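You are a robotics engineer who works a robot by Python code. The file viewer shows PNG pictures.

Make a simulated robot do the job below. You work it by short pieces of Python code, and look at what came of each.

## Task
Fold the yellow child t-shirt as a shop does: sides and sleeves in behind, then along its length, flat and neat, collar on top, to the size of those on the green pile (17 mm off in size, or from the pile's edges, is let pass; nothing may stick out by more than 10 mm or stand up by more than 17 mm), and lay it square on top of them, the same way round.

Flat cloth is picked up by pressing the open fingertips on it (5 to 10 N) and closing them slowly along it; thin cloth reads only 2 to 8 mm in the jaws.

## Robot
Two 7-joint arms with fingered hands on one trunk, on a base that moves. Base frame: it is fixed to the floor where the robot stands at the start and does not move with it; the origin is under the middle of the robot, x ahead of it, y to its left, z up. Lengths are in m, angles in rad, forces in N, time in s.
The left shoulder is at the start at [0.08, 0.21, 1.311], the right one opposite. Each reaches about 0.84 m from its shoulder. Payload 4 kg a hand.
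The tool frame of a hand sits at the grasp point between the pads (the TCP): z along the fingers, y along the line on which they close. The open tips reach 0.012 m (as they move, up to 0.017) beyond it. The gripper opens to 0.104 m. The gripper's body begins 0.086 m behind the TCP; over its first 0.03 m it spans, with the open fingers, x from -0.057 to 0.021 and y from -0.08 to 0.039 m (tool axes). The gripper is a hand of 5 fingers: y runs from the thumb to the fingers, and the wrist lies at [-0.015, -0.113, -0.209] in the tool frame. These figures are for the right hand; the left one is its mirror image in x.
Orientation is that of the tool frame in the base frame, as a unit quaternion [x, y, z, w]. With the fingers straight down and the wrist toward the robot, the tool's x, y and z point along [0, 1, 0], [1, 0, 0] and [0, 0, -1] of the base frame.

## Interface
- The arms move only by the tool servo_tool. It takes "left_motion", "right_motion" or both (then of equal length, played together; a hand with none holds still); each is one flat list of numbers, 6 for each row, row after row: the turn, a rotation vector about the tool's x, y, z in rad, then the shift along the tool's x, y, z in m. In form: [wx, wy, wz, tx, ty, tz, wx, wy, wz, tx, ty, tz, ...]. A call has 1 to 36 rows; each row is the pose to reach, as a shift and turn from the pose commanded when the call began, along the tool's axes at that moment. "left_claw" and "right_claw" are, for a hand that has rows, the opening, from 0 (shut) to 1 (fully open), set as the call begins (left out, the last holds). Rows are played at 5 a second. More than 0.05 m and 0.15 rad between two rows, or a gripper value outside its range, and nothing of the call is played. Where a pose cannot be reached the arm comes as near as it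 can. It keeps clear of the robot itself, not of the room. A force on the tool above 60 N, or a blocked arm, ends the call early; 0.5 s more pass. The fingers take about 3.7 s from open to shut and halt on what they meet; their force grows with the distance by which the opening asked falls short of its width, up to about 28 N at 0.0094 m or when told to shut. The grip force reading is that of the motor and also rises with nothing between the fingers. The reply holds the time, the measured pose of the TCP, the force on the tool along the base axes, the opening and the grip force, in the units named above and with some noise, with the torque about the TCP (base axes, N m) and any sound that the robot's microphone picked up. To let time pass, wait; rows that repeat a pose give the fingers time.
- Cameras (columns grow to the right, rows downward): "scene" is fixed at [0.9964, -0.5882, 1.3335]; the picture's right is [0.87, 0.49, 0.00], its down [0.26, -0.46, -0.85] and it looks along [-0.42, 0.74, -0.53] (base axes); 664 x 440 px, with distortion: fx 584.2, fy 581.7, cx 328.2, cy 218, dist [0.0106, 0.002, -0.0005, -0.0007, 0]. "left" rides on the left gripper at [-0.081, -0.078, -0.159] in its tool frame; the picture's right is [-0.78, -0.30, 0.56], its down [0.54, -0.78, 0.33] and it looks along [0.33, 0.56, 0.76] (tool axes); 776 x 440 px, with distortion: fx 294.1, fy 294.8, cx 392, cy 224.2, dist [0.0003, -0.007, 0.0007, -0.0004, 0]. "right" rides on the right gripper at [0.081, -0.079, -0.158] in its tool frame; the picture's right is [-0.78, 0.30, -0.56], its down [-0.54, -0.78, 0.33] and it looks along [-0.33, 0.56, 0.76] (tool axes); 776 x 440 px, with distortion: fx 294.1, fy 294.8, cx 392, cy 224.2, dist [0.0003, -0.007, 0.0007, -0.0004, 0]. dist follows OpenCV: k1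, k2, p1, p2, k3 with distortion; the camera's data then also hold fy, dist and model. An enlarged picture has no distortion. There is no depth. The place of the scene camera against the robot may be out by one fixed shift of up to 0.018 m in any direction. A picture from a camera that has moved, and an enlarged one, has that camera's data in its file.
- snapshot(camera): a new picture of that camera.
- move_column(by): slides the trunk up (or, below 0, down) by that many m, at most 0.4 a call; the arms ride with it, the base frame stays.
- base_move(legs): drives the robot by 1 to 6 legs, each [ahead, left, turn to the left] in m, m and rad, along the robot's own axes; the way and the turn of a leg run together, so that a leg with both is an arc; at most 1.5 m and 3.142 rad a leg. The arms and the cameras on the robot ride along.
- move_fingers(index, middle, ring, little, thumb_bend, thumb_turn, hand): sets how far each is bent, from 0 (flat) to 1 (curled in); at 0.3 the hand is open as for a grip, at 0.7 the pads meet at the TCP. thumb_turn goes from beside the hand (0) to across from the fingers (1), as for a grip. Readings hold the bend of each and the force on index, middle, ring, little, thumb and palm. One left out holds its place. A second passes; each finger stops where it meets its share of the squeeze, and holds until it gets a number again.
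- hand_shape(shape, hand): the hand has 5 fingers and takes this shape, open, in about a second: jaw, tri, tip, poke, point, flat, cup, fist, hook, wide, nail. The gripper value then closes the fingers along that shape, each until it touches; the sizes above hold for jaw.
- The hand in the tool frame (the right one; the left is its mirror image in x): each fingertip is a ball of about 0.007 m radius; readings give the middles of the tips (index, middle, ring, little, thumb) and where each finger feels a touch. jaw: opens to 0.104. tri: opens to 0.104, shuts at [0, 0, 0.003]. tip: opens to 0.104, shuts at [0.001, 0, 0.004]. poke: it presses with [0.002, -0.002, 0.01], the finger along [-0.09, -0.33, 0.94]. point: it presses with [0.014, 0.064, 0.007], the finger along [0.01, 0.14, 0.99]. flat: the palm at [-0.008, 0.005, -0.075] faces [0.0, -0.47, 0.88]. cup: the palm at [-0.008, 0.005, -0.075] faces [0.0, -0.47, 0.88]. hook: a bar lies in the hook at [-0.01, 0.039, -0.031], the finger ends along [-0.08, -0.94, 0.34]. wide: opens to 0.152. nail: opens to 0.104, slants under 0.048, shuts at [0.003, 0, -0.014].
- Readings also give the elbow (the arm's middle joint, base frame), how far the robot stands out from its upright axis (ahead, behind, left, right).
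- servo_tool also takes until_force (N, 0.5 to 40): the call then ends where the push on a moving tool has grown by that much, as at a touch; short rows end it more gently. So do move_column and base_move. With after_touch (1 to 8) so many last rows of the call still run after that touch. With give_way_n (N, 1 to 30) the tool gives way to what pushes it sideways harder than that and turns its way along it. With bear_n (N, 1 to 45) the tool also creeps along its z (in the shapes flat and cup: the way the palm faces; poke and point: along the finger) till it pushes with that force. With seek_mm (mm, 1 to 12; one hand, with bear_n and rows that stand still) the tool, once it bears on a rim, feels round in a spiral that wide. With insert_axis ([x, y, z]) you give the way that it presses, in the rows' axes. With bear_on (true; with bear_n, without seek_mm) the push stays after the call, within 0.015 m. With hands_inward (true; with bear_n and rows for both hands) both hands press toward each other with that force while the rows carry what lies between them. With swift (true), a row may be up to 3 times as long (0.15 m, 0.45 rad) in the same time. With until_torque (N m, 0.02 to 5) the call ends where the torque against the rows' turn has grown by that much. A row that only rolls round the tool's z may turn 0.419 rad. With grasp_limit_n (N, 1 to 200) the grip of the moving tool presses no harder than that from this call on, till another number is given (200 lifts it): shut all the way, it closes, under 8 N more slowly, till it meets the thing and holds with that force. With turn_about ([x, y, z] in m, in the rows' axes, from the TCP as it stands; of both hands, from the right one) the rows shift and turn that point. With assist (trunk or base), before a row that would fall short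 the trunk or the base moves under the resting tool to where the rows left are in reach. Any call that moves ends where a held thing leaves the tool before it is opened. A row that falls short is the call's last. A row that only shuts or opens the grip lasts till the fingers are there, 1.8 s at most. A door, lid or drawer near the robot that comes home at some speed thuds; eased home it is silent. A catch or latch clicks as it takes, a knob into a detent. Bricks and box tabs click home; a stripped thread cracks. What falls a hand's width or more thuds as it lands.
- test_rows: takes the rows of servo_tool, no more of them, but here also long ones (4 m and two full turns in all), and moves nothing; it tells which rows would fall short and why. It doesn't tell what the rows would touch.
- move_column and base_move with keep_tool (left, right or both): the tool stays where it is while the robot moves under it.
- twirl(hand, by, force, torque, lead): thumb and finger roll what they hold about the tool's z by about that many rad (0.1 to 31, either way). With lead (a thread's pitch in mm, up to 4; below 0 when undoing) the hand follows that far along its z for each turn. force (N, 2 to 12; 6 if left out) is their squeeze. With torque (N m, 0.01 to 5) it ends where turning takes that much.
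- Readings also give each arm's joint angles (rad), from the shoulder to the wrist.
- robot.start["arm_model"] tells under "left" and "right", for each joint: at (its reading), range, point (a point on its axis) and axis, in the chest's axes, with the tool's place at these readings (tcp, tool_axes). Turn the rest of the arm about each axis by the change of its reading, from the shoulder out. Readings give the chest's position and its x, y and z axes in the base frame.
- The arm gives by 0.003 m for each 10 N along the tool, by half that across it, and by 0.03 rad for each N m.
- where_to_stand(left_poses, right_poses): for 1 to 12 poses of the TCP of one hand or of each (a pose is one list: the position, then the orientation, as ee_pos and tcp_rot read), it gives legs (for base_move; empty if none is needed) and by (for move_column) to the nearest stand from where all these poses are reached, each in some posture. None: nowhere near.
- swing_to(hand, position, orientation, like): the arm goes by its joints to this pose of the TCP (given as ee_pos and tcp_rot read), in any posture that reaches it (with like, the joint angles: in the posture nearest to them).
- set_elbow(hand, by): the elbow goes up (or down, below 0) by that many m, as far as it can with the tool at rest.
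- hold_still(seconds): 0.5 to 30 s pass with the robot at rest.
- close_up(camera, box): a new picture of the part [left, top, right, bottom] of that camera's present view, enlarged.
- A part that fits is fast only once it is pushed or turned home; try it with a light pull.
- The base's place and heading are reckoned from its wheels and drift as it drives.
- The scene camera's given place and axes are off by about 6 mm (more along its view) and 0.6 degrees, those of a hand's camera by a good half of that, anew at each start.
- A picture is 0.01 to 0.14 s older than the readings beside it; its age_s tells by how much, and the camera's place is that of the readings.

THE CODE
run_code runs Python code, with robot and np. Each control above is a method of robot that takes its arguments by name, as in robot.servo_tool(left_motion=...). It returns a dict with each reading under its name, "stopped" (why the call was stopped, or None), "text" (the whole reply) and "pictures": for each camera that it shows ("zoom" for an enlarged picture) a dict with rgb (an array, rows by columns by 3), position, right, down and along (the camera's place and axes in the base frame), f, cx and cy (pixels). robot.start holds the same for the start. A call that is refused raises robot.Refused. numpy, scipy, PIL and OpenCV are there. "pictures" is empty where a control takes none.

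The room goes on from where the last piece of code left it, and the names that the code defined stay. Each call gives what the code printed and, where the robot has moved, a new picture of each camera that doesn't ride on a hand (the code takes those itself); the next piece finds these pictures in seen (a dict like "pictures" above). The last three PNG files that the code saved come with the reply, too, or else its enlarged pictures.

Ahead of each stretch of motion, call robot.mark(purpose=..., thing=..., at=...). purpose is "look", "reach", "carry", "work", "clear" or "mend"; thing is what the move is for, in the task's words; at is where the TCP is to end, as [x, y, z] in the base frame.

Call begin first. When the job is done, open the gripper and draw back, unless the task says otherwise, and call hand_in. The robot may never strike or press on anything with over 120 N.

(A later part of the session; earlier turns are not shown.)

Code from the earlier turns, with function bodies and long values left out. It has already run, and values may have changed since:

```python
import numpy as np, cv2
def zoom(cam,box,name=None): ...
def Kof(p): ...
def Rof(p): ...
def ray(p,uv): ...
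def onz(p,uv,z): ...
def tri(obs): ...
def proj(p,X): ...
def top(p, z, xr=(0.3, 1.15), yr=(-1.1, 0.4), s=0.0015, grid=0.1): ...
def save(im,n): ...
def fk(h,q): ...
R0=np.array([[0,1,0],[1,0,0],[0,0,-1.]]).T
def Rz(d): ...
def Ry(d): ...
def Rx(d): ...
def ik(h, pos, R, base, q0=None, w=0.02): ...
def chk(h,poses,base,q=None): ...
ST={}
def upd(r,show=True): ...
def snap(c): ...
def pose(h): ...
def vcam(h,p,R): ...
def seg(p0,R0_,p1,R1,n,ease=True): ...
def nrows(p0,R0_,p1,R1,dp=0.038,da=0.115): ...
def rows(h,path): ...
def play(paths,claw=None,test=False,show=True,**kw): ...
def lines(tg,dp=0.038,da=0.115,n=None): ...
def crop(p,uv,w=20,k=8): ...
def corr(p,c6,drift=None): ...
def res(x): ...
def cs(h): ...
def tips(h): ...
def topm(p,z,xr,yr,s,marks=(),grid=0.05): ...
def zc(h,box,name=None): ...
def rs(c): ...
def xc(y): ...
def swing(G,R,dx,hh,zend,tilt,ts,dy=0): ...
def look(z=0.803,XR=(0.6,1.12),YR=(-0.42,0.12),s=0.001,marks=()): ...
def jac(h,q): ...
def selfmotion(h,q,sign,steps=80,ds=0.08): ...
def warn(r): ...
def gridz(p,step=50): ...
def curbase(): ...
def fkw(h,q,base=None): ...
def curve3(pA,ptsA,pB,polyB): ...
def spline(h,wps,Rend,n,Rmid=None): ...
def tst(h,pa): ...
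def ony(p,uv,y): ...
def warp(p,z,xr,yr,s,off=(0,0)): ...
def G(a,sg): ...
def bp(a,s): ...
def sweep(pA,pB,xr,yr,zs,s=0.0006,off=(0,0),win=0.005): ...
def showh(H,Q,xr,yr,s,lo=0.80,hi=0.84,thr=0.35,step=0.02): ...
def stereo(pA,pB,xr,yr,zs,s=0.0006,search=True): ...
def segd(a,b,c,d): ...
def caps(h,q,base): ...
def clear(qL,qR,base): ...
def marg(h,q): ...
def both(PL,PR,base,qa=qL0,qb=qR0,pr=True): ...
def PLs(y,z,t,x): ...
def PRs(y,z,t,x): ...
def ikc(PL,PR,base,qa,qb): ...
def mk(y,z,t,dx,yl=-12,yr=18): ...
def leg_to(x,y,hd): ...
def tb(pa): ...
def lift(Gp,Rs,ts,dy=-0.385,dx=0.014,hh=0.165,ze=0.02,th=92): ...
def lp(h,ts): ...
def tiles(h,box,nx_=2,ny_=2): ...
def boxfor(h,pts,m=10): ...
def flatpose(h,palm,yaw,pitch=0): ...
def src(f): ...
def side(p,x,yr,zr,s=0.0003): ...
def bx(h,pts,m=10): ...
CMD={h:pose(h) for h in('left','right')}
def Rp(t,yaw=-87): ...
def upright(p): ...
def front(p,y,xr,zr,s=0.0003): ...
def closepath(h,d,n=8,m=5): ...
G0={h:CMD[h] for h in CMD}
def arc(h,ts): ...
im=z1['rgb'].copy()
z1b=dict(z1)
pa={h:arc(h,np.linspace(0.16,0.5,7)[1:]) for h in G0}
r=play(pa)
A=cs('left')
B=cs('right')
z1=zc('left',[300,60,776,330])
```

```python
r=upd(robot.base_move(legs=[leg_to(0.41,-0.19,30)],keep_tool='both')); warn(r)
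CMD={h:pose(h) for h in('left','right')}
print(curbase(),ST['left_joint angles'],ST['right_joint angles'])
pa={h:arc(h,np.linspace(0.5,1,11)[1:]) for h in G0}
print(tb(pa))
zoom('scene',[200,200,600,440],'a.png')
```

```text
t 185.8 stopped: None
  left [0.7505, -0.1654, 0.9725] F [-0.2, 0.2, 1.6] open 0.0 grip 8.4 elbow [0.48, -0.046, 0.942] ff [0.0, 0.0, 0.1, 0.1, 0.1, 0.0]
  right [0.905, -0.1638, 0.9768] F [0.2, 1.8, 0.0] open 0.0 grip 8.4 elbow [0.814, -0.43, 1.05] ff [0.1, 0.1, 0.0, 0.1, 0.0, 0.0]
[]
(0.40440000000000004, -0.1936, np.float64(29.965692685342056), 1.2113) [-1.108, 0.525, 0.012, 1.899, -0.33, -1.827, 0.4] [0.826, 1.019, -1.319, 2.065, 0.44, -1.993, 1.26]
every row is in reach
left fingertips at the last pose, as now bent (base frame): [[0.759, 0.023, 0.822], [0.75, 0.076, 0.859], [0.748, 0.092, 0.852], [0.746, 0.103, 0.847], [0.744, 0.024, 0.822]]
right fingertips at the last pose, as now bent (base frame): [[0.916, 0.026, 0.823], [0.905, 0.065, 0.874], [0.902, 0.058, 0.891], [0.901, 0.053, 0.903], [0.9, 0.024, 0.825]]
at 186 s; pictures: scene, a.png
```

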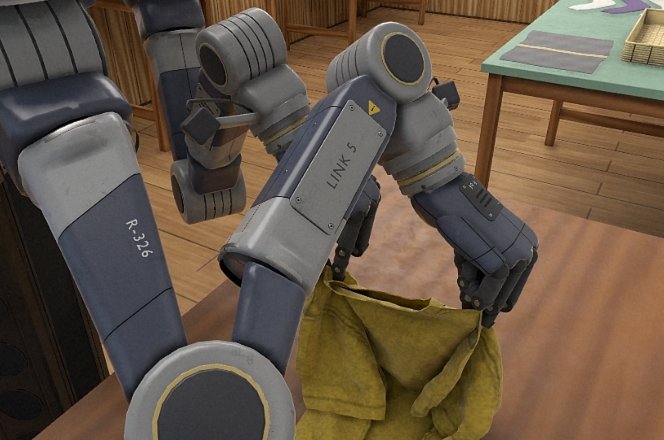

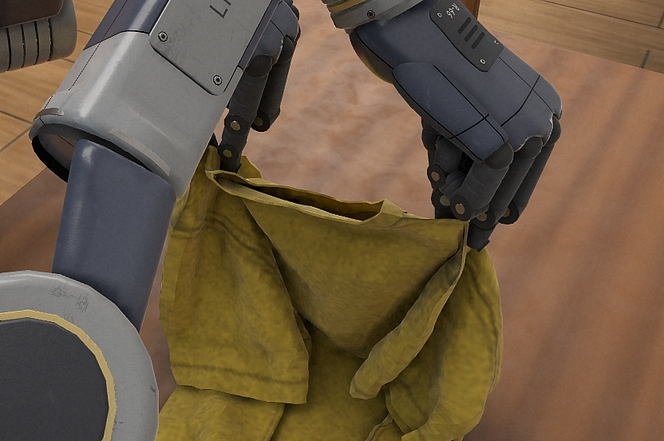

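```python
ts=np.linspace(0.5,1,11)[1:]
pa={h:[(p+np.array([(0.004 if h=='right' else -0.002),0.012,-0.002 if h=='right' else 0])*(2*t-1),R) for (p,R),t in zip(arc(h,ts),ts)] for h in G0}
robot.mark(purpose='mend',thing='yellow t-shirt: open the length fold',at=[float(x) for x in pa['left'][-1][0]])
r=play(pa); warn(r)
V=look(0.81,(0.62,1.05),(-0.42,0.12),0.001)
zoom('scene',[220,240,580,440],'c.png')
```

```text
t 188.5 stopped: None
  left [0.7511, 0.0398, 0.8247] F [-2.1, -3.4, -0.2] open 0.0 grip 9.1 elbow [0.399, 0.018, 0.913] ff [0.0, 0.1, 0.1, 0.1, 0.0, 0.0]
  right [0.9101, 0.0391, 0.8283] F [-0.8, -0.1, 0.7] open 0.0 grip 8.5 elbow [0.715, -0.0909, 1.102] ff [0.1, 0.1, 0.1, 0.0, 0.0, 0.0]
   left off target [0.0002 0.001  0.    ] 0.004
   right off target [-0.0012 -0.0014  0.003 ] 0.014
['right hand out of reach, approached as far as the arm can: row 10 (row 10: joint 4 at its end (1 is at the shoulder); short by 0.004 m and 0.017 rad)']
at 189 s; pictures: scene, a.png, b.png, c.png
```

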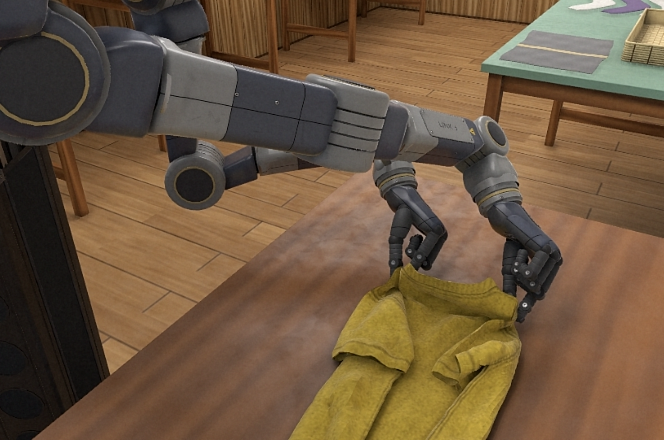

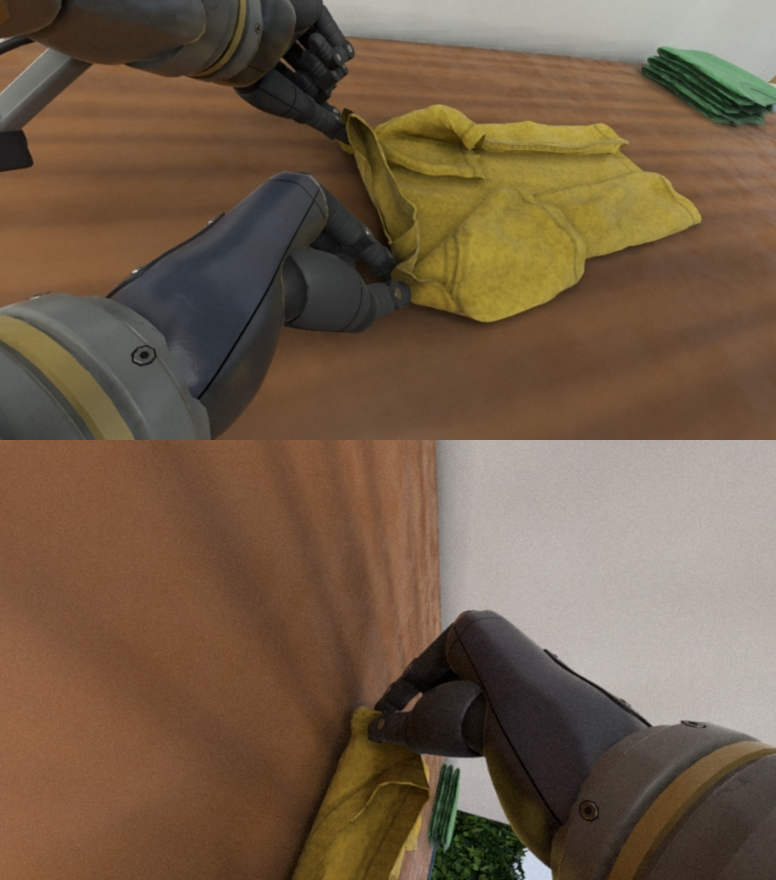

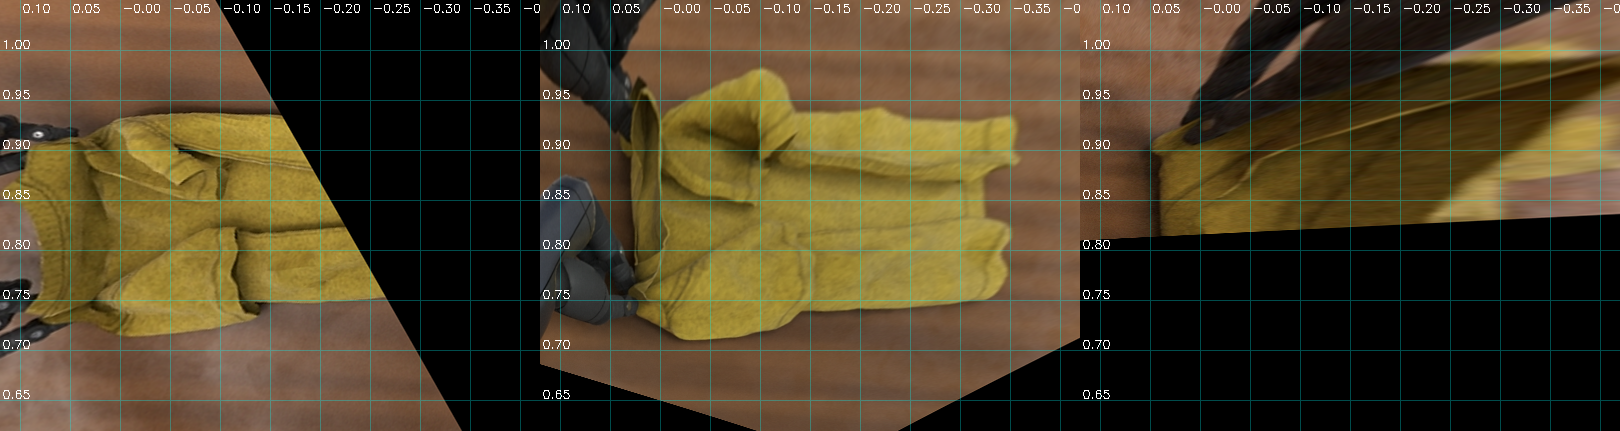

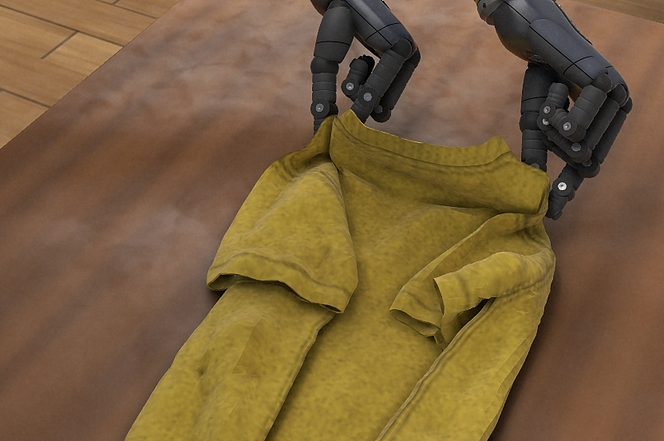

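```python
z1=zc('left',[340,70,560,195],'a.png'); z2=zc('left',[380,160,720,350],'b.png'); z3=zoom('scene',[410,280,540,400],'c.png')
KEEP={'L':cs('left'),'S':cs('scene'),'zl1':z1,'zl2':z2}
```

```text
at 189 s; pictures: a.png, b.png, c.png
```

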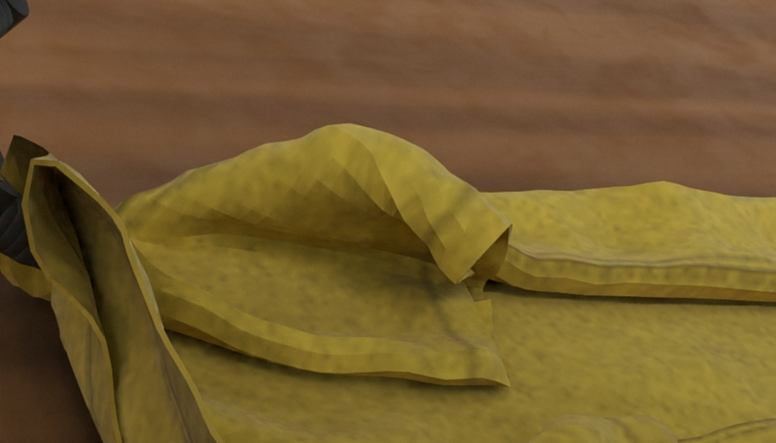

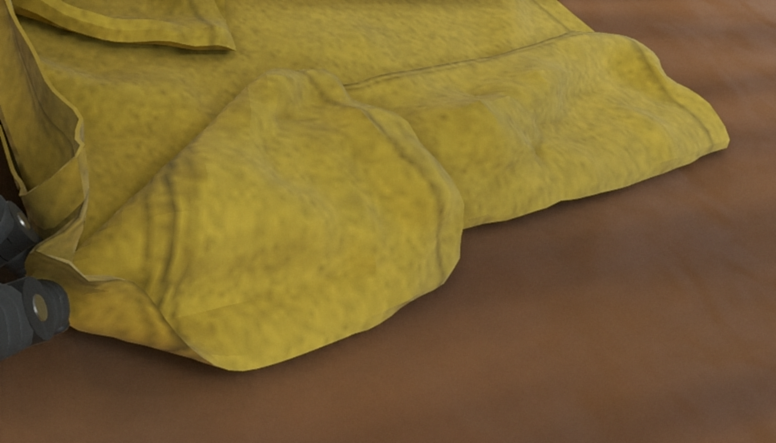

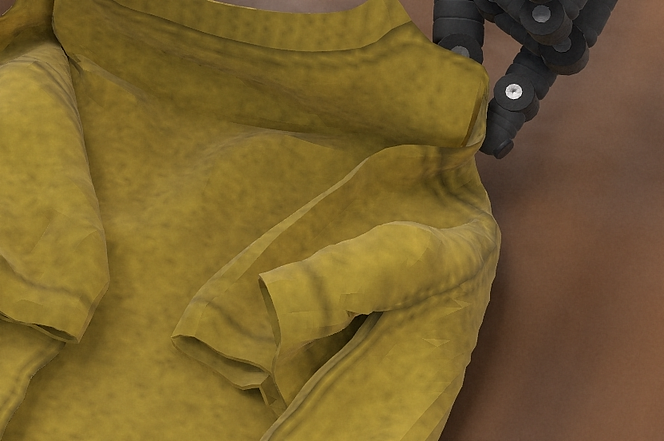

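```python
pa={'left':closepath('left',[0.0,0.0,-0.008],n=5,m=3),'right':closepath('right',[0,-0.002,-0.009],n=5,m=3)}
print(tb(pa))
robot.mark(purpose='clear',thing='yellow t-shirt shoulders',at=[0.75,0.09,0.82])
r=play(pa,claw={'left':0.25,'right':0.25}); warn(r)
b=curbase()
r=upd(robot.base_move(legs=[leg_to(b[0]+0.005,b[1]+0.06,30)])); warn(r)
CMD={h:pose(h) for h in('left','right')}
A=cs('left');B=cs('right')
save(np.vstack([A['rgb'],B['rgb']]),'a.png')
zoom('scene',[240,220,600,440],'c.png')
```

```text
every row is in reach
left fingertips at the last pose, as now bent (base frame): [[0.757, 0.035, 0.814], [0.748, 0.088, 0.851], [0.746, 0.103, 0.844], [0.744, 0.115, 0.839], [0.742, 0.036, 0.814]]
right fingertips at the last pose, as now bent (base frame): [[0.919, 0.033, 0.815], [0.908, 0.071, 0.866], [0.905, 0.064, 0.883], [0.904, 0.059, 0.895], [0.903, 0.031, 0.817]]
t 190.6 stopped: None
  left [0.7506, 0.0394, 0.8174] F [-3.1, -3.8, -0.9] open 0.0285 grip 0.0 elbow [0.398, 0.018, 0.913] ff [0.0, 0.0, 0.1, 0.1, 0.0, 0.0]
  right [0.9099, 0.0368, 0.8193] F [1.4, 0.5, 0.7] open 0.0261 grip 0.1 elbow [0.712, -0.092, 1.097] ff [0.0, 0.0, 0.0, 0.0, 0.0, 0.0]
   left off target [-0.0005 -0.0004  0.0007] 0.005
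   right off target [-0.0002 -0.0003  0.    ] 0.007
[]
t 192.2 stopped: None
  left [0.7598, 0.1016, 0.8174] F [-2.5, -4.0, -1.3] open 0.0281 grip 0.1 elbow [0.407, 0.08, 0.913] ff [0.0, 0.0, 0.0, 0.1, 0.0, 0.0]
  right [0.919, 0.0989, 0.8191] F [3.0, 2.0, -0.6] open 0.0261 grip 0.1 elbow [0.722, -0.03, 1.097] ff [0.0, 0.1, 0.0, 0.0, 0.0, 0.0]
[]
at 192 s; pictures: scene, a.png, c.png
```

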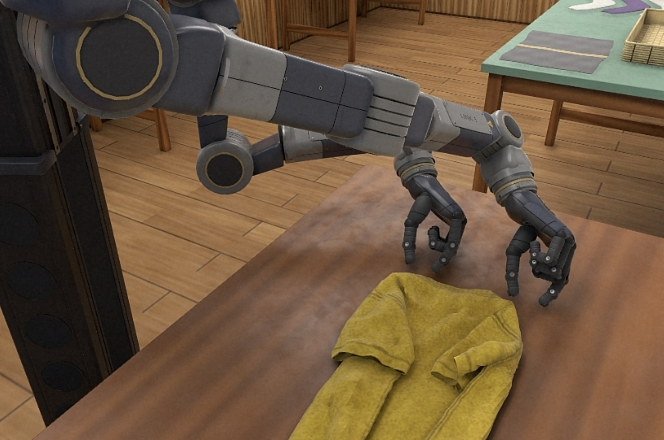

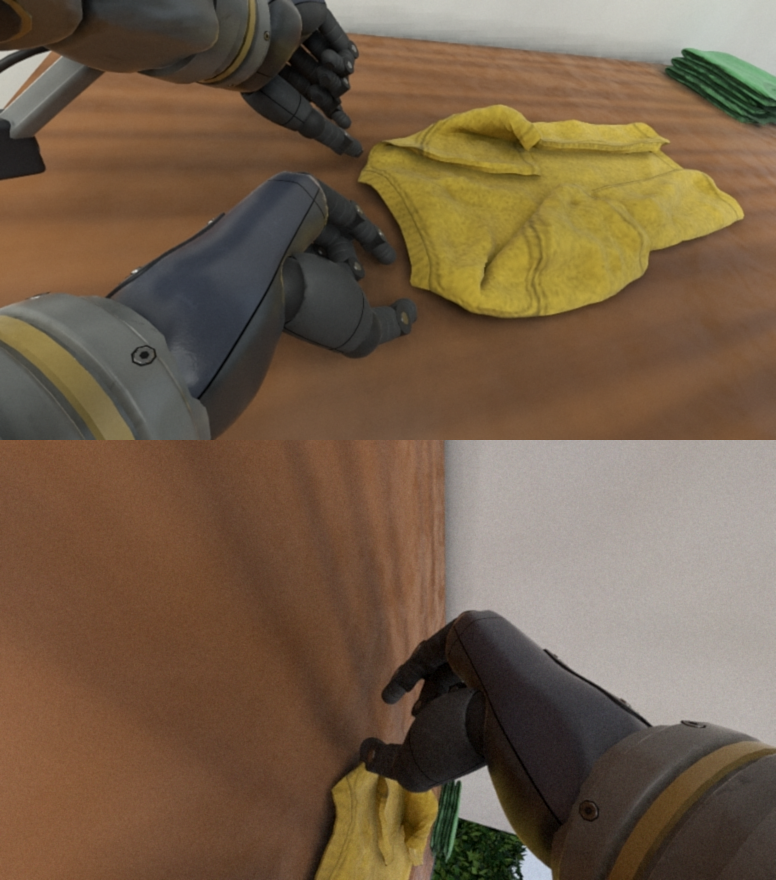

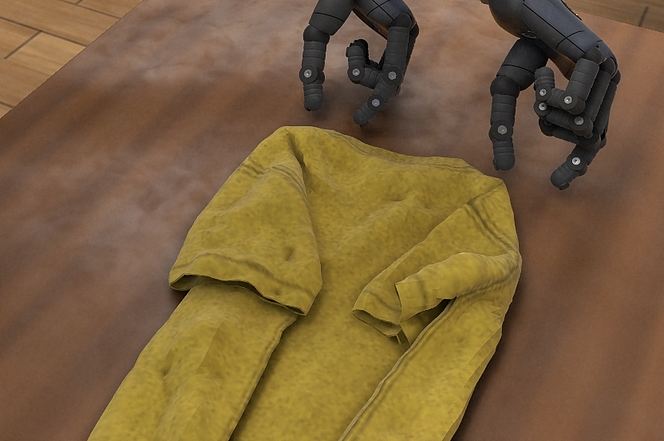

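```python
sh=np.array([[0.70,0.08,0.81],[0.95,0.08,0.81],[0.95,-0.16,0.82],[0.70,-0.16,0.82]])
TL=(np.array([0.80,0.10,0.945]),Rz(-5)@Rx(-8)@R0); TR=(np.array([0.985,-0.06,0.94]),Rz(45)@R0)
TL2=(np.array([0.725,0.09,0.94]),Rz(0)@Rx(-8)@R0)
for h,T in(('left',TL),('left',TL2),('right',TR)):
    v=vcam(h,*T); print(h,np.round(proj(v,sh),0).tolist(),np.round(v['position'],3))
pa={'left':spline('left',[[0.775,0.105,0.89],TL[0]],TL[1],7),'right':spline('right',[[0.95,0.04,0.90],TR[0]],TR[1],7)}
print(tb(pa))
```

```text
left [[533.0, 410.0], [410.0, 200.0], [581.0, 77.0], [844.0, 248.0]] [0.716 0.049 1.114]
left [[471.0, 331.0], [393.0, 159.0], [556.0, 50.0], [754.0, 201.0]] [0.646 0.032 1.109]
right [[-280.0, 218.0], [240.0, 177.0], [316.0, 433.0], [-374.0, 881.0]] [ 0.873 -0.059  1.099]
every row is in reach
left fingertips at the last pose, as now bent (base frame): [[0.821, 0.098, 0.941], [0.798, 0.115, 0.991], [0.796, 0.133, 0.996], [0.796, 0.145, 1.001], [0.779, 0.101, 0.942]]
right fingertips at the last pose, as now bent (base frame): [[0.999, -0.048, 0.936], [0.988, -0.071, 0.988], [0.998, -0.085, 0.995], [1.005, -0.094, 1.002], [0.97, -0.077, 0.937]]
at 192 s; pictures: scene
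```

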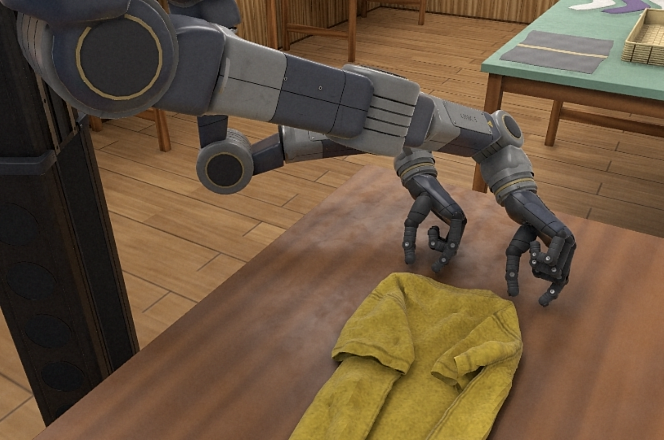

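```python
TR=(np.array([0.90,-0.17,0.935]),Rz(8)@R0)
v=vcam('right',*TR); print(np.round(proj(v,sh),0).tolist(),np.round(v['position'],3))
pa={'left':spline('left',[[0.775,0.105,0.89],TL[0]],TL[1],9),'right':spline('right',[[0.93,0.03,0.90],TR[0]],TR[1],9)}
print(tb(pa))
robot.mark(purpose='reach',thing='yellow t-shirt sleeves',at=[float(x) for x in TR[0]])
r=play(pa); warn(r)
SA=zc('left',[380,40,776,420]); FA=cs('left'); RA=cs('right')
pa=lines({'left':TL2},n=3)
r=play(pa); warn(r)
SB=zc('left',[370,30,776,360]); FB=cs('left')
save(np.vstack([FB['rgb'],RA['rgb']]),'a.png')
xr,yr=(0.68,0.97),(-0.20,0.10)
H,Q,C=stereo(SA,SB,xr,yr,np.arange(0.796,0.86,0.001))
save(np.hstack([showh(H,Q,xr,yr,0.0006,hi=0.85),top(SB,0.815,xr,yr,0.0006,0.02),top(RA,0.815,xr,yr,0.0006,0.02)]),'b.png')
```

```text
[[-461.0, 367.0], [121.0, 88.0], [339.0, 255.0], [114.0, 593.0]] [ 0.811 -0.102  1.094]
every row is in reach
left fingertips at the last pose, as now bent (base frame): [[0.821, 0.098, 0.941], [0.798, 0.115, 0.991], [0.796, 0.133, 0.996], [0.796, 0.145, 1.001], [0.779, 0.101, 0.942]]
right fingertips at the last pose, as now bent (base frame): [[0.92, -0.17, 0.931], [0.897, -0.181, 0.983], [0.896, -0.199, 0.99], [0.897, -0.21, 0.997], [0.879, -0.176, 0.932]]
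t 195.3 stopped: None
  left [0.7991, 0.099, 0.9455] F [-1.5, -1.2, 0.8] open 0.0281 grip 0.1 elbow [0.494, 0.077, 0.935] ff [0.0, 0.0, 0.1, 0.0, 0.1, 0.0]
  right [0.8998, -0.1734, 0.9351] F [0.6, 0.1, 0.5] open 0.0261 grip 0.0 elbow [0.763, -0.503, 1.128] ff [0.1, 0.1, 0.0, 0.1, 0.0, 0.1]
   left off target [-0.0009 -0.001   0.0005] 0.003
   right off target [-0.0002 -0.0034  0.0001] 0.003
[]
t 197.1 stopped: None
  left [0.7257, 0.0912, 0.9393] F [-1.9, -1.4, 0.5] open 0.0281 grip 0.2 elbow [0.424, 0.079, 0.915] ff [0.0, 0.1, 0.0, 0.0, 0.0, 0.0]
  right [0.8995, -0.1739, 0.935] F [0.1, -1.3, -0.4] open 0.0261 grip 0.1 elbow [0.762, -0.504, 1.128] ff [0.0, 0.1, 0.0, 0.1, 0.1, 0.0]
   left off target [ 0.0007  0.0012 -0.0007] 0.002
[]
offset 0.0 [0.162 0.174 0.2   0.28  0.49  0.561 0.354 0.223 0.184 0.169 0.161] dv 0.2595694381179419
at 197 s; pictures: scene, a.png, b.png
```

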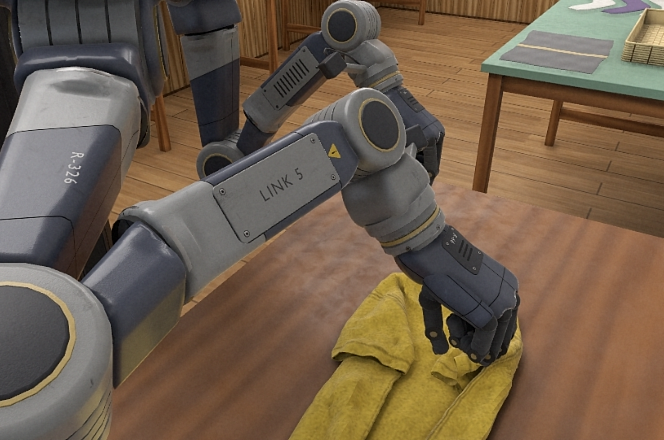

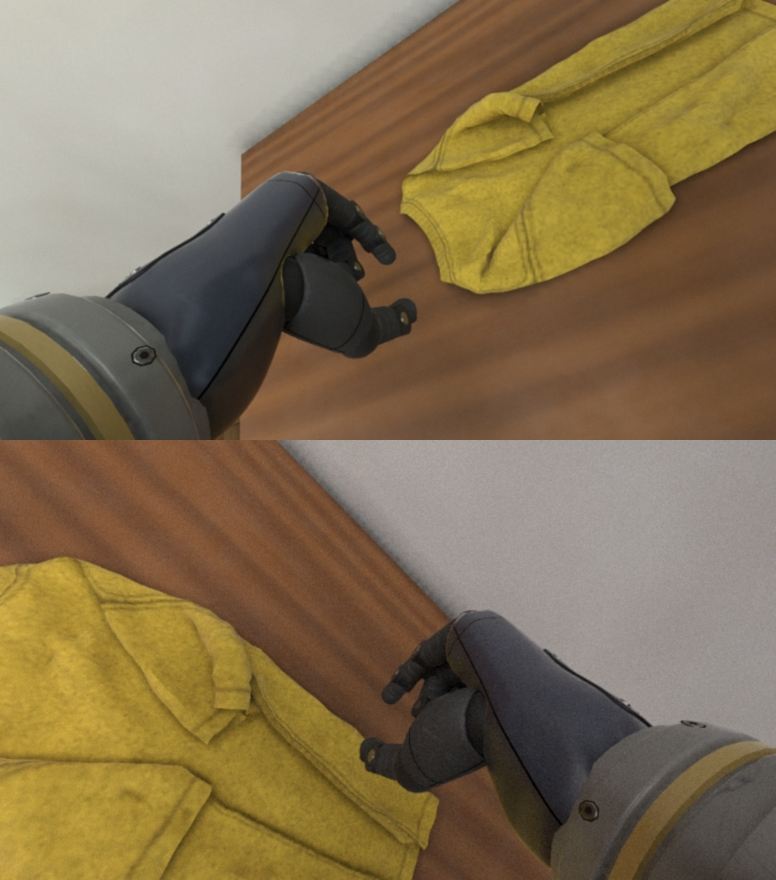

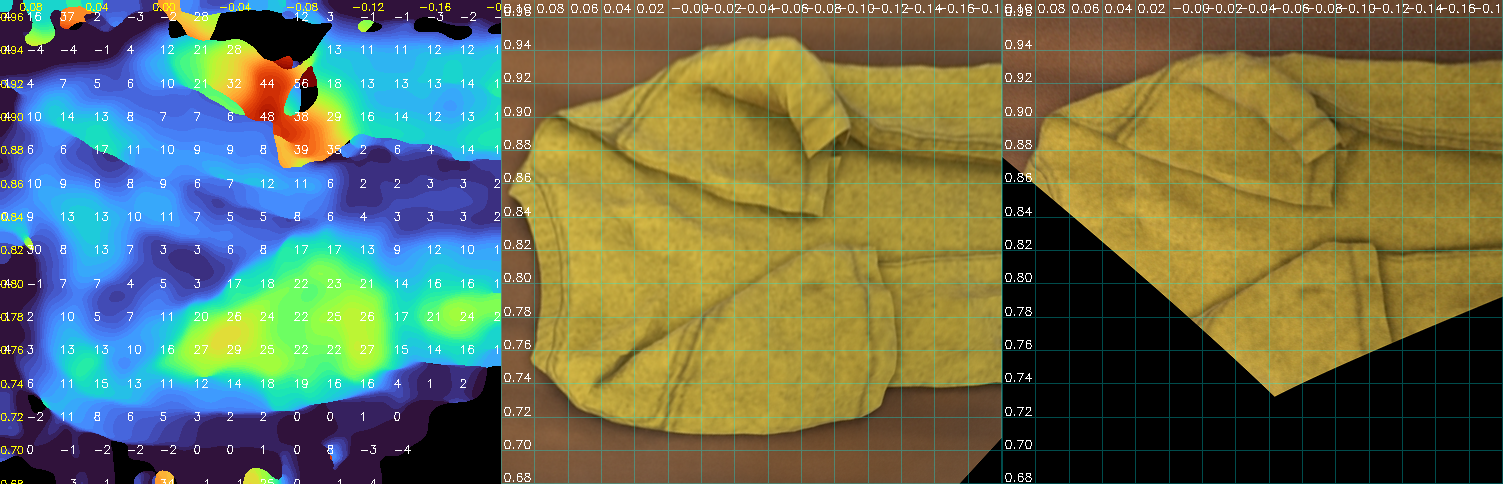

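```python
RB=zc('right',[0,100,470,440]); LB=zc('left',[520,0,776,200])
xr,yr=(0.68,0.97),(-0.38,0.11)
save(np.vstack([top(RB,0.812,xr,yr,0.0005,0.02),top(FB,0.812,xr,yr,0.0005,0.02)]),'a.png')
save(RB['rgb'],'b.png')
xr,yr=(0.70,0.97),(-0.36,-0.08)
H,Q,C=stereo(FA,FB,xr,yr,np.arange(0.796,0.85,0.001))
save(showh(H,Q,xr,yr,0.0006,hi=0.85),'c.png')
```

```text
offset 0.0 [0.114 0.118 0.136 0.197 0.318 0.348 0.231 0.147 0.12  0.112 0.111] dv 0.2535014024226804
at 197 s; pictures: a.png, b.png, c.png
```

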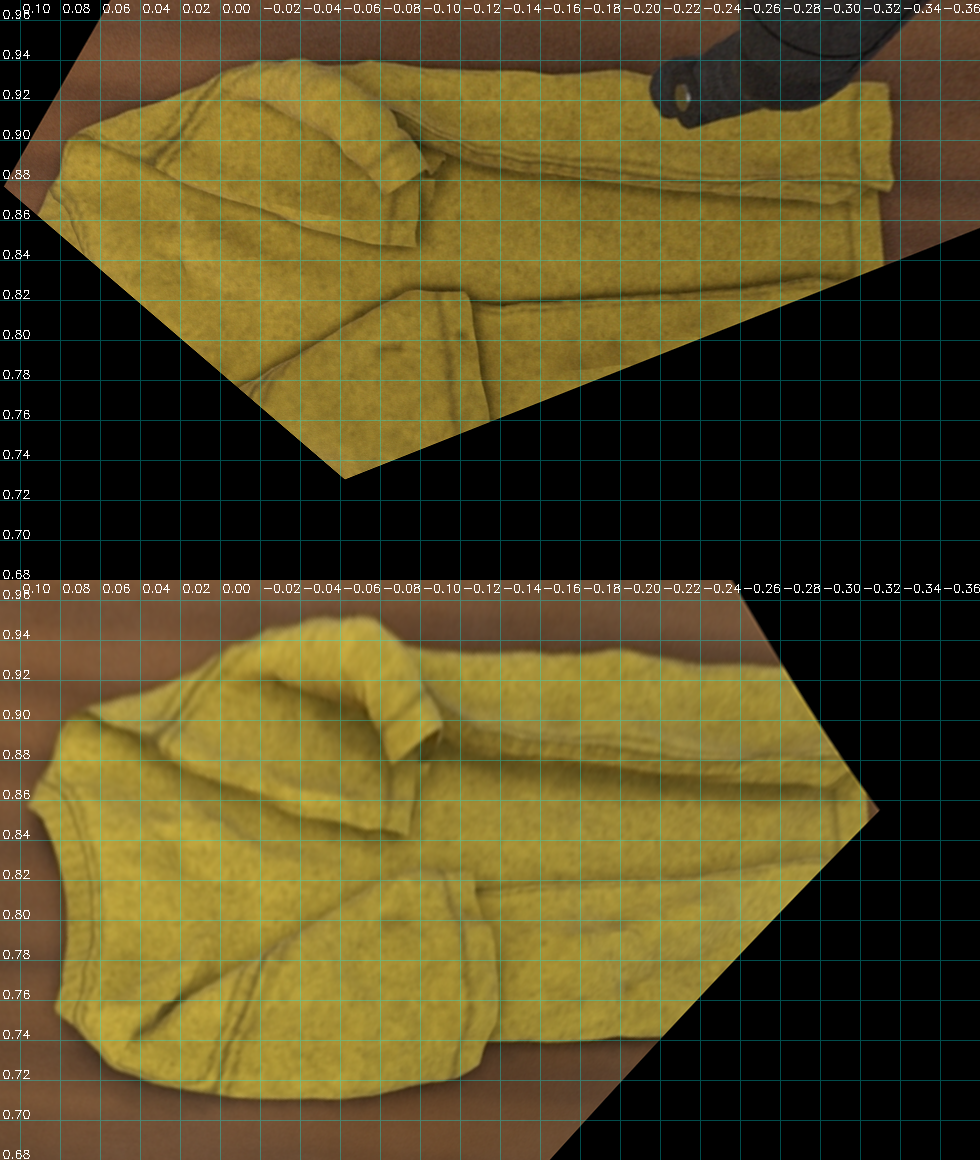

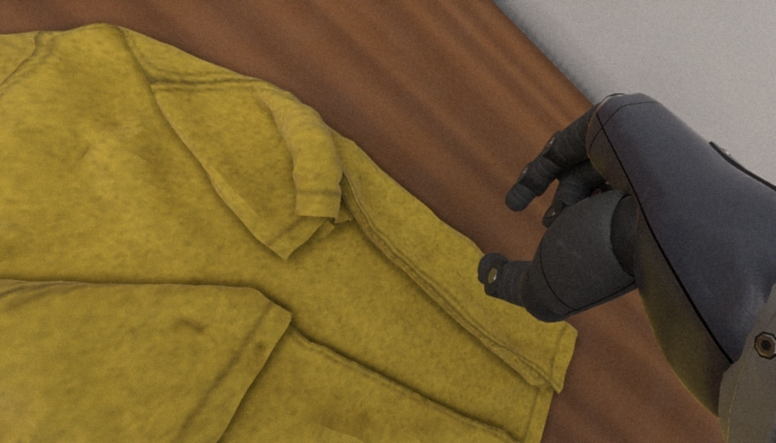

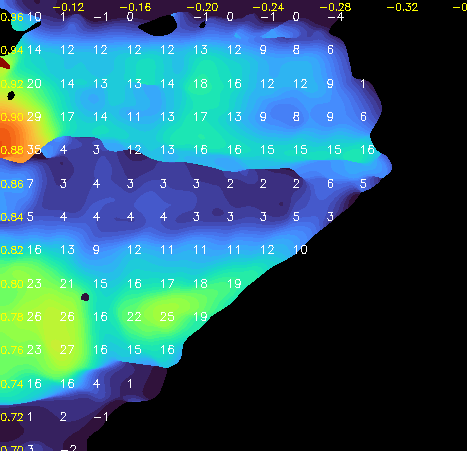

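```python
CMD={h:pose(h) for h in('left','right')}
RL=Rz(-12)@Rx(-20)@R0; RR=Rz(3)@Rx(20)@R0
GL=np.array([0.860,-0.040,0.8160]); GR=np.array([0.884,-0.192,0.8163])
EL=(np.array([0.803,0.001,0.826]),Rz(-40)@Rx(-20)@R0); ER=(np.array([0.864,-0.192,0.823]),RR)
qa,qb=np.array(ST['left_joint angles']),np.array(ST['right_joint angles'])
for PL,PR in (((GL+[0,0,0.04],RL),(GR+[0,0,0.04],RR)),((GL,RL),(GR,RR)),(EL,ER)):
    qa,qb,e,m,c=ikc(PL,PR,curbase(),qa,qb); print('err %.3f marg %.2f clear %.3f'%(e,m,c),np.round(qa,2),np.round(qb,2),clear(qa,qb,curbase()))
pa={'left':spline('left',[[0.82,0.0,0.905],GL+[0,0.006,0.035]],RL,7),'right':seg(*CMD['right'],GR+[0,-0.006,0.035],RR,7)}
full={'left':pa['left']+[(GL,RL)]+seg(GL,RL,*EL,4),'right':pa['right']+[(GR,RR)]+seg(GR,RR,*ER,4)}
print(tb(full))
```

```text
err 0.000 marg 0.25 clear 0.083 [ 0.1   0.66 -1.05  1.45  0.71 -1.07  0.35] [ 1.61  1.42 -2.31  2.15  0.16 -0.7   1.88] ((np.float64(0.083), 'cam', 'cam'), (np.float64(0.058), 'Lfing'))
err 0.000 marg 0.17 clear 0.083 [ 0.08  0.59 -1.04  1.37  0.69 -0.98  0.27] [ 1.6   1.32 -2.4   2.05  0.01 -0.67  1.94] ((np.float64(0.083), 'cam', 'cam'), (np.float64(0.018), 'Lfing'))
err 0.000 marg 0.12 clear 0.163 [ 0.34  0.75 -1.27  1.36  1.25 -1.12 -0.35] [ 1.61  1.35 -2.45  2.12 -0.06 -0.72  2.02] ((np.float64(0.163), 'fing', 'thumb'), (np.float64(0.025), 'Rfing'))
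every row is in reach
left fingertips at the last pose, as now bent (base frame): [[0.819, -0.014, 0.822], [0.816, 0.021, 0.868], [0.825, 0.038, 0.869], [0.833, 0.048, 0.872], [0.787, 0.013, 0.823]]
right fingertips at the last pose, as now bent (base frame): [[0.885, -0.188, 0.819], [0.862, -0.215, 0.865], [0.86, -0.233, 0.866], [0.86, -0.246, 0.869], [0.844, -0.191, 0.82]]
at 197 s; pictures: scene
```

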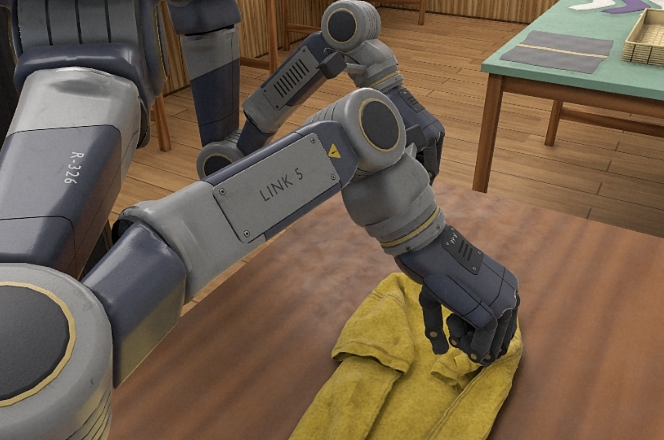

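```python
robot.mark(purpose='reach',thing='yellow t-shirt far sleeve and side',at=[float(x) for x in GL])
r=play(pa,claw={'left':0.235,'right':0.235}); warn(r)
A=cs('left');B=cs('right')
save(np.vstack([A['rgb'],B['rgb']]),'a.png')
def tipsat(h,G,R):
    t=np.array(ST[h+'_fingertips'])[[0,4]]; return G+t@R.T
mk=list(tipsat('left',GL,RL))+list(tipsat('right',GR,RR)); print(np.round(mk,4))
xr,yr=(0.78,0.96),(-0.24,0.04)
save(np.hstack([topm(A,0.810,xr,yr,0.0004,mk,0.02),topm(B,0.810,xr,yr,0.0004,mk,0.02)]),'b.png')
```

```text
t 199.6 stopped: None
  left [0.8601, -0.0337, 0.8506] F [-1.8, -2.0, 1.6] open 0.0265 grip 0.0 elbow [0.485, 0.058, 0.932] ff [0.0, 0.0, 0.0, 0.0, 0.0, 0.0]
  right [0.8855, -0.1967, 0.8509] F [-0.7, -0.6, 2.0] open 0.025 grip 0.1 elbow [0.654, -0.553, 1.12] ff [0.0, 0.0, 0.1, 0.1, 0.0, 0.0]
   left off target [ 0.0001  0.0003 -0.0004] 0.004
   right off target [ 0.0015  0.0013 -0.0004] 0.005
[]
[[ 0.8775 -0.0468  0.8122]
 [ 0.8401 -0.0365  0.8126]
 [ 0.9042 -0.189   0.8127]
 [ 0.8639 -0.1928  0.8136]]
at 200 s; pictures: scene, a.png, b.png
```

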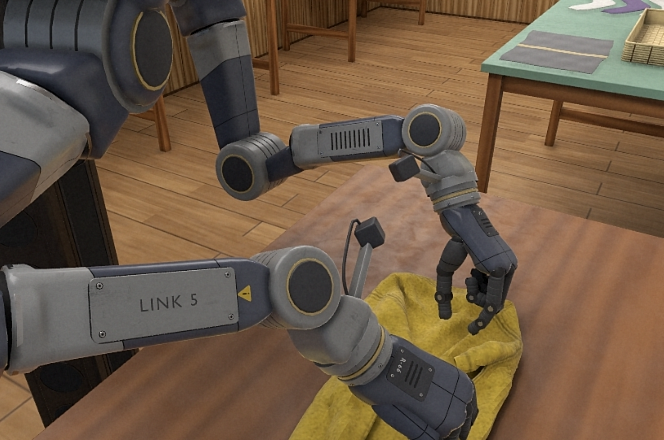

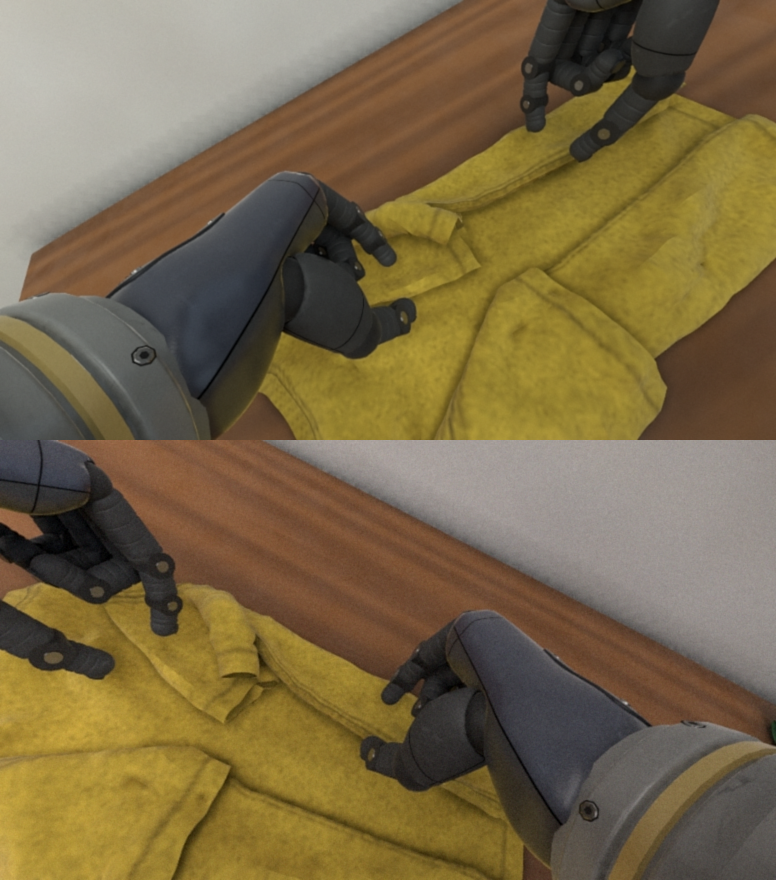

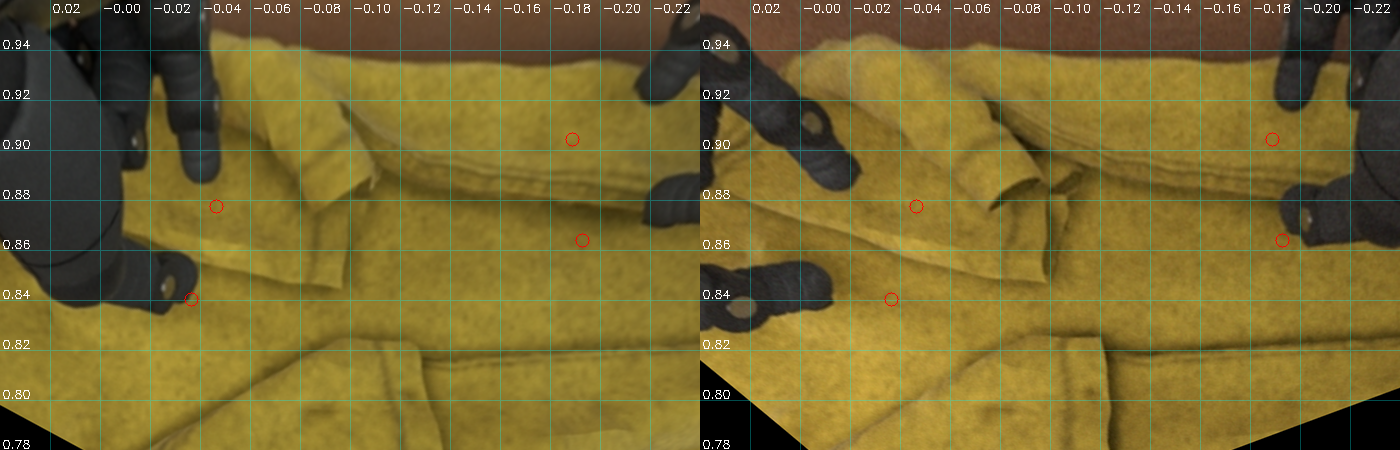

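```python
GL=np.array([0.864,-0.051,0.8167]); GR=np.array([0.888,-0.165,0.8168])
qa,qb=np.array(ST['left_joint angles']),np.array(ST['right_joint angles'])
qa,qb,e,m,c=ikc((GL,RL),(GR,RR),curbase(),qa,qb); print(e,m,c)
pa={'left':spline('left',[GL+[0,0.004,0.015],GL],RL,4),'right':spline('right',[GR+[0,-0.005,0.015],GR],RR,4)}
print(tb(pa))
r=play(pa); warn(r)
print(tips('left')[[0,4]],tips('right')[[0,4]])
z1=zc('right',boxfor('right',[[0.82,0.0,0.81],[0.92,0.0,0.85],[0.92,-0.11,0.85],[0.82,-0.11,0.81]]),'a.png')
z2=zc('left',boxfor('left',[[0.85,-0.12,0.81],[0.94,-0.12,0.85],[0.94,-0.21,0.85],[0.85,-0.21,0.81]]),'b.png')
```

```text
0.00011665782468458091 0.2300446609140505 0.046
every row is in reach
left fingertips at the last pose, as now bent (base frame): [[0.882, -0.058, 0.814], [0.866, -0.028, 0.859], [0.866, -0.009, 0.86], [0.868, 0.004, 0.863], [0.845, -0.049, 0.814]]
right fingertips at the last pose, as now bent (base frame): [[0.907, -0.163, 0.813], [0.884, -0.189, 0.859], [0.882, -0.208, 0.86], [0.882, -0.22, 0.863], [0.866, -0.165, 0.814]]
t 201.0 stopped: None
  left [0.8639, -0.0519, 0.8169] F [-1.3, -1.9, 1.3] open 0.0222 grip 0.0 elbow [0.478, 0.057, 0.93] ff [0.0, 0.0, 0.0, 0.0, 0.0, 0.0]
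  right [0.8873, -0.1644, 0.8167] F [-0.4, -0.4, 2.0] open 0.025 grip 0.0 elbow [0.678, -0.53, 1.083] ff [0.0, 0.0, 0.1, 0.0, 0.1, 0.1]
   left off target [-0.0001 -0.0009  0.0002] 0.006
   right off target [-0.0007  0.0006 -0.0001] 0.002
[]
[[ 0.8791 -0.0569  0.814 ]
 [ 0.8472 -0.0486  0.815 ]] [[ 0.9075 -0.1615  0.8132]
 [ 0.8672 -0.1652  0.814 ]]
at 201 s; pictures: scene, a.png, b.png
```

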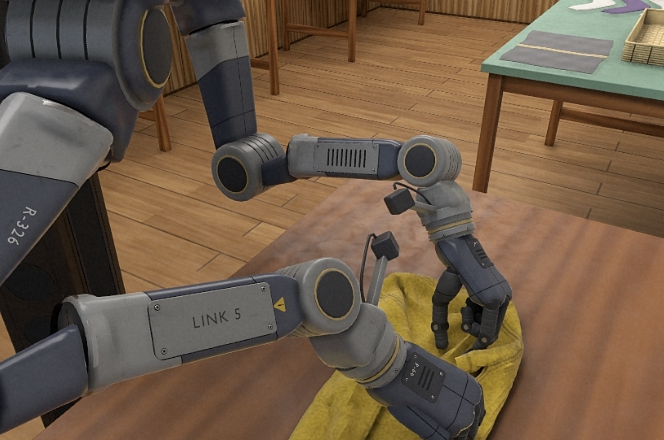

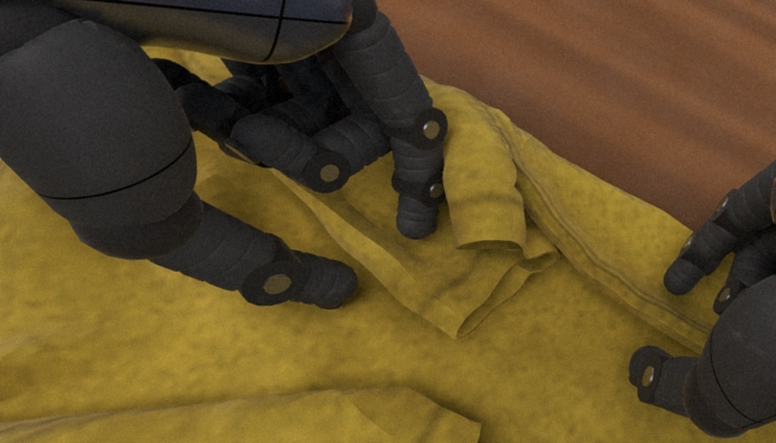

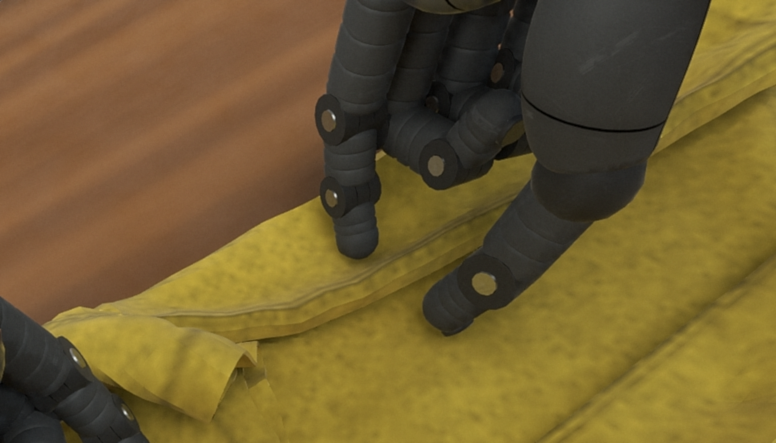

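```python
pa={'left':closepath('left',[0.002,0,-0.0015],n=7,m=3),'right':closepath('right',[0.003,0,-0.0003],n=7,m=3)}
robot.mark(purpose='work',thing='yellow t-shirt far sleeve and side: fold in',at=[0.805,-0.015,0.83])
r=play(pa,claw={'left':0.008,'right':0.008},grasp_limit_n=8.5); warn(r)
pa=lines({'left':(CMD['left'][0]+[-0.006,0.002,0.018],RL),'right':(CMD['right'][0]+[-0.005,0,0.012],RR)},n=2)
r=play(pa); warn(r)
z1=zc('right',boxfor('right',[[0.82,0.0,0.81],[0.92,0.0,0.85],[0.92,-0.11,0.85],[0.82,-0.11,0.81]]),'a.png')
z2=zc('left',boxfor('left',[[0.85,-0.12,0.81],[0.94,-0.12,0.85],[0.94,-0.21,0.85],[0.85,-0.21,0.81]]),'b.png')
```

```text
t 203.3 stopped: None
  left [0.8663, -0.0512, 0.8157] F [-2.4, -1.6, 2.4] open 0.0 grip 8.6 elbow [0.48, 0.056, 0.931] ff [0.0, 0.0, 0.1, 0.1, 0.0, 0.1]
  right [0.8909, -0.1653, 0.8167] F [-1.1, 1.4, 1.3] open 0.0 grip 8.8 elbow [0.68, -0.53, 1.084] ff [0.1, 0.0, 0.0, 0.1, 0.0, 0.0]
   left off target [0.0004 0.0007 0.0003] 0.0
   right off target [ 0.0006 -0.0009  0.0003] 0.0
[]
t 204.3 stopped: None
  left [0.8596, -0.0496, 0.8331] F [-1.6, -1.2, -0.1] open 0.0 grip 8.3 elbow [0.48, 0.057, 0.931] ff [0.1, 0.0, 0.1, 0.1, 0.0, 0.1]
  right [0.8857, -0.165, 0.8285] F [1.2, 0.1, -2.3] open 0.0 grip 8.1 elbow [0.679, -0.533, 1.089] ff [0.0, 0.1, 0.0, 0.0, 0.1, 0.0]
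   left off target [-0.0007 -0.0004 -0.0006] 0.007
   right off target [-0.0002  0.0003 -0.0002] 0.003
[]
at 205 s; pictures: scene, a.png, b.png
```

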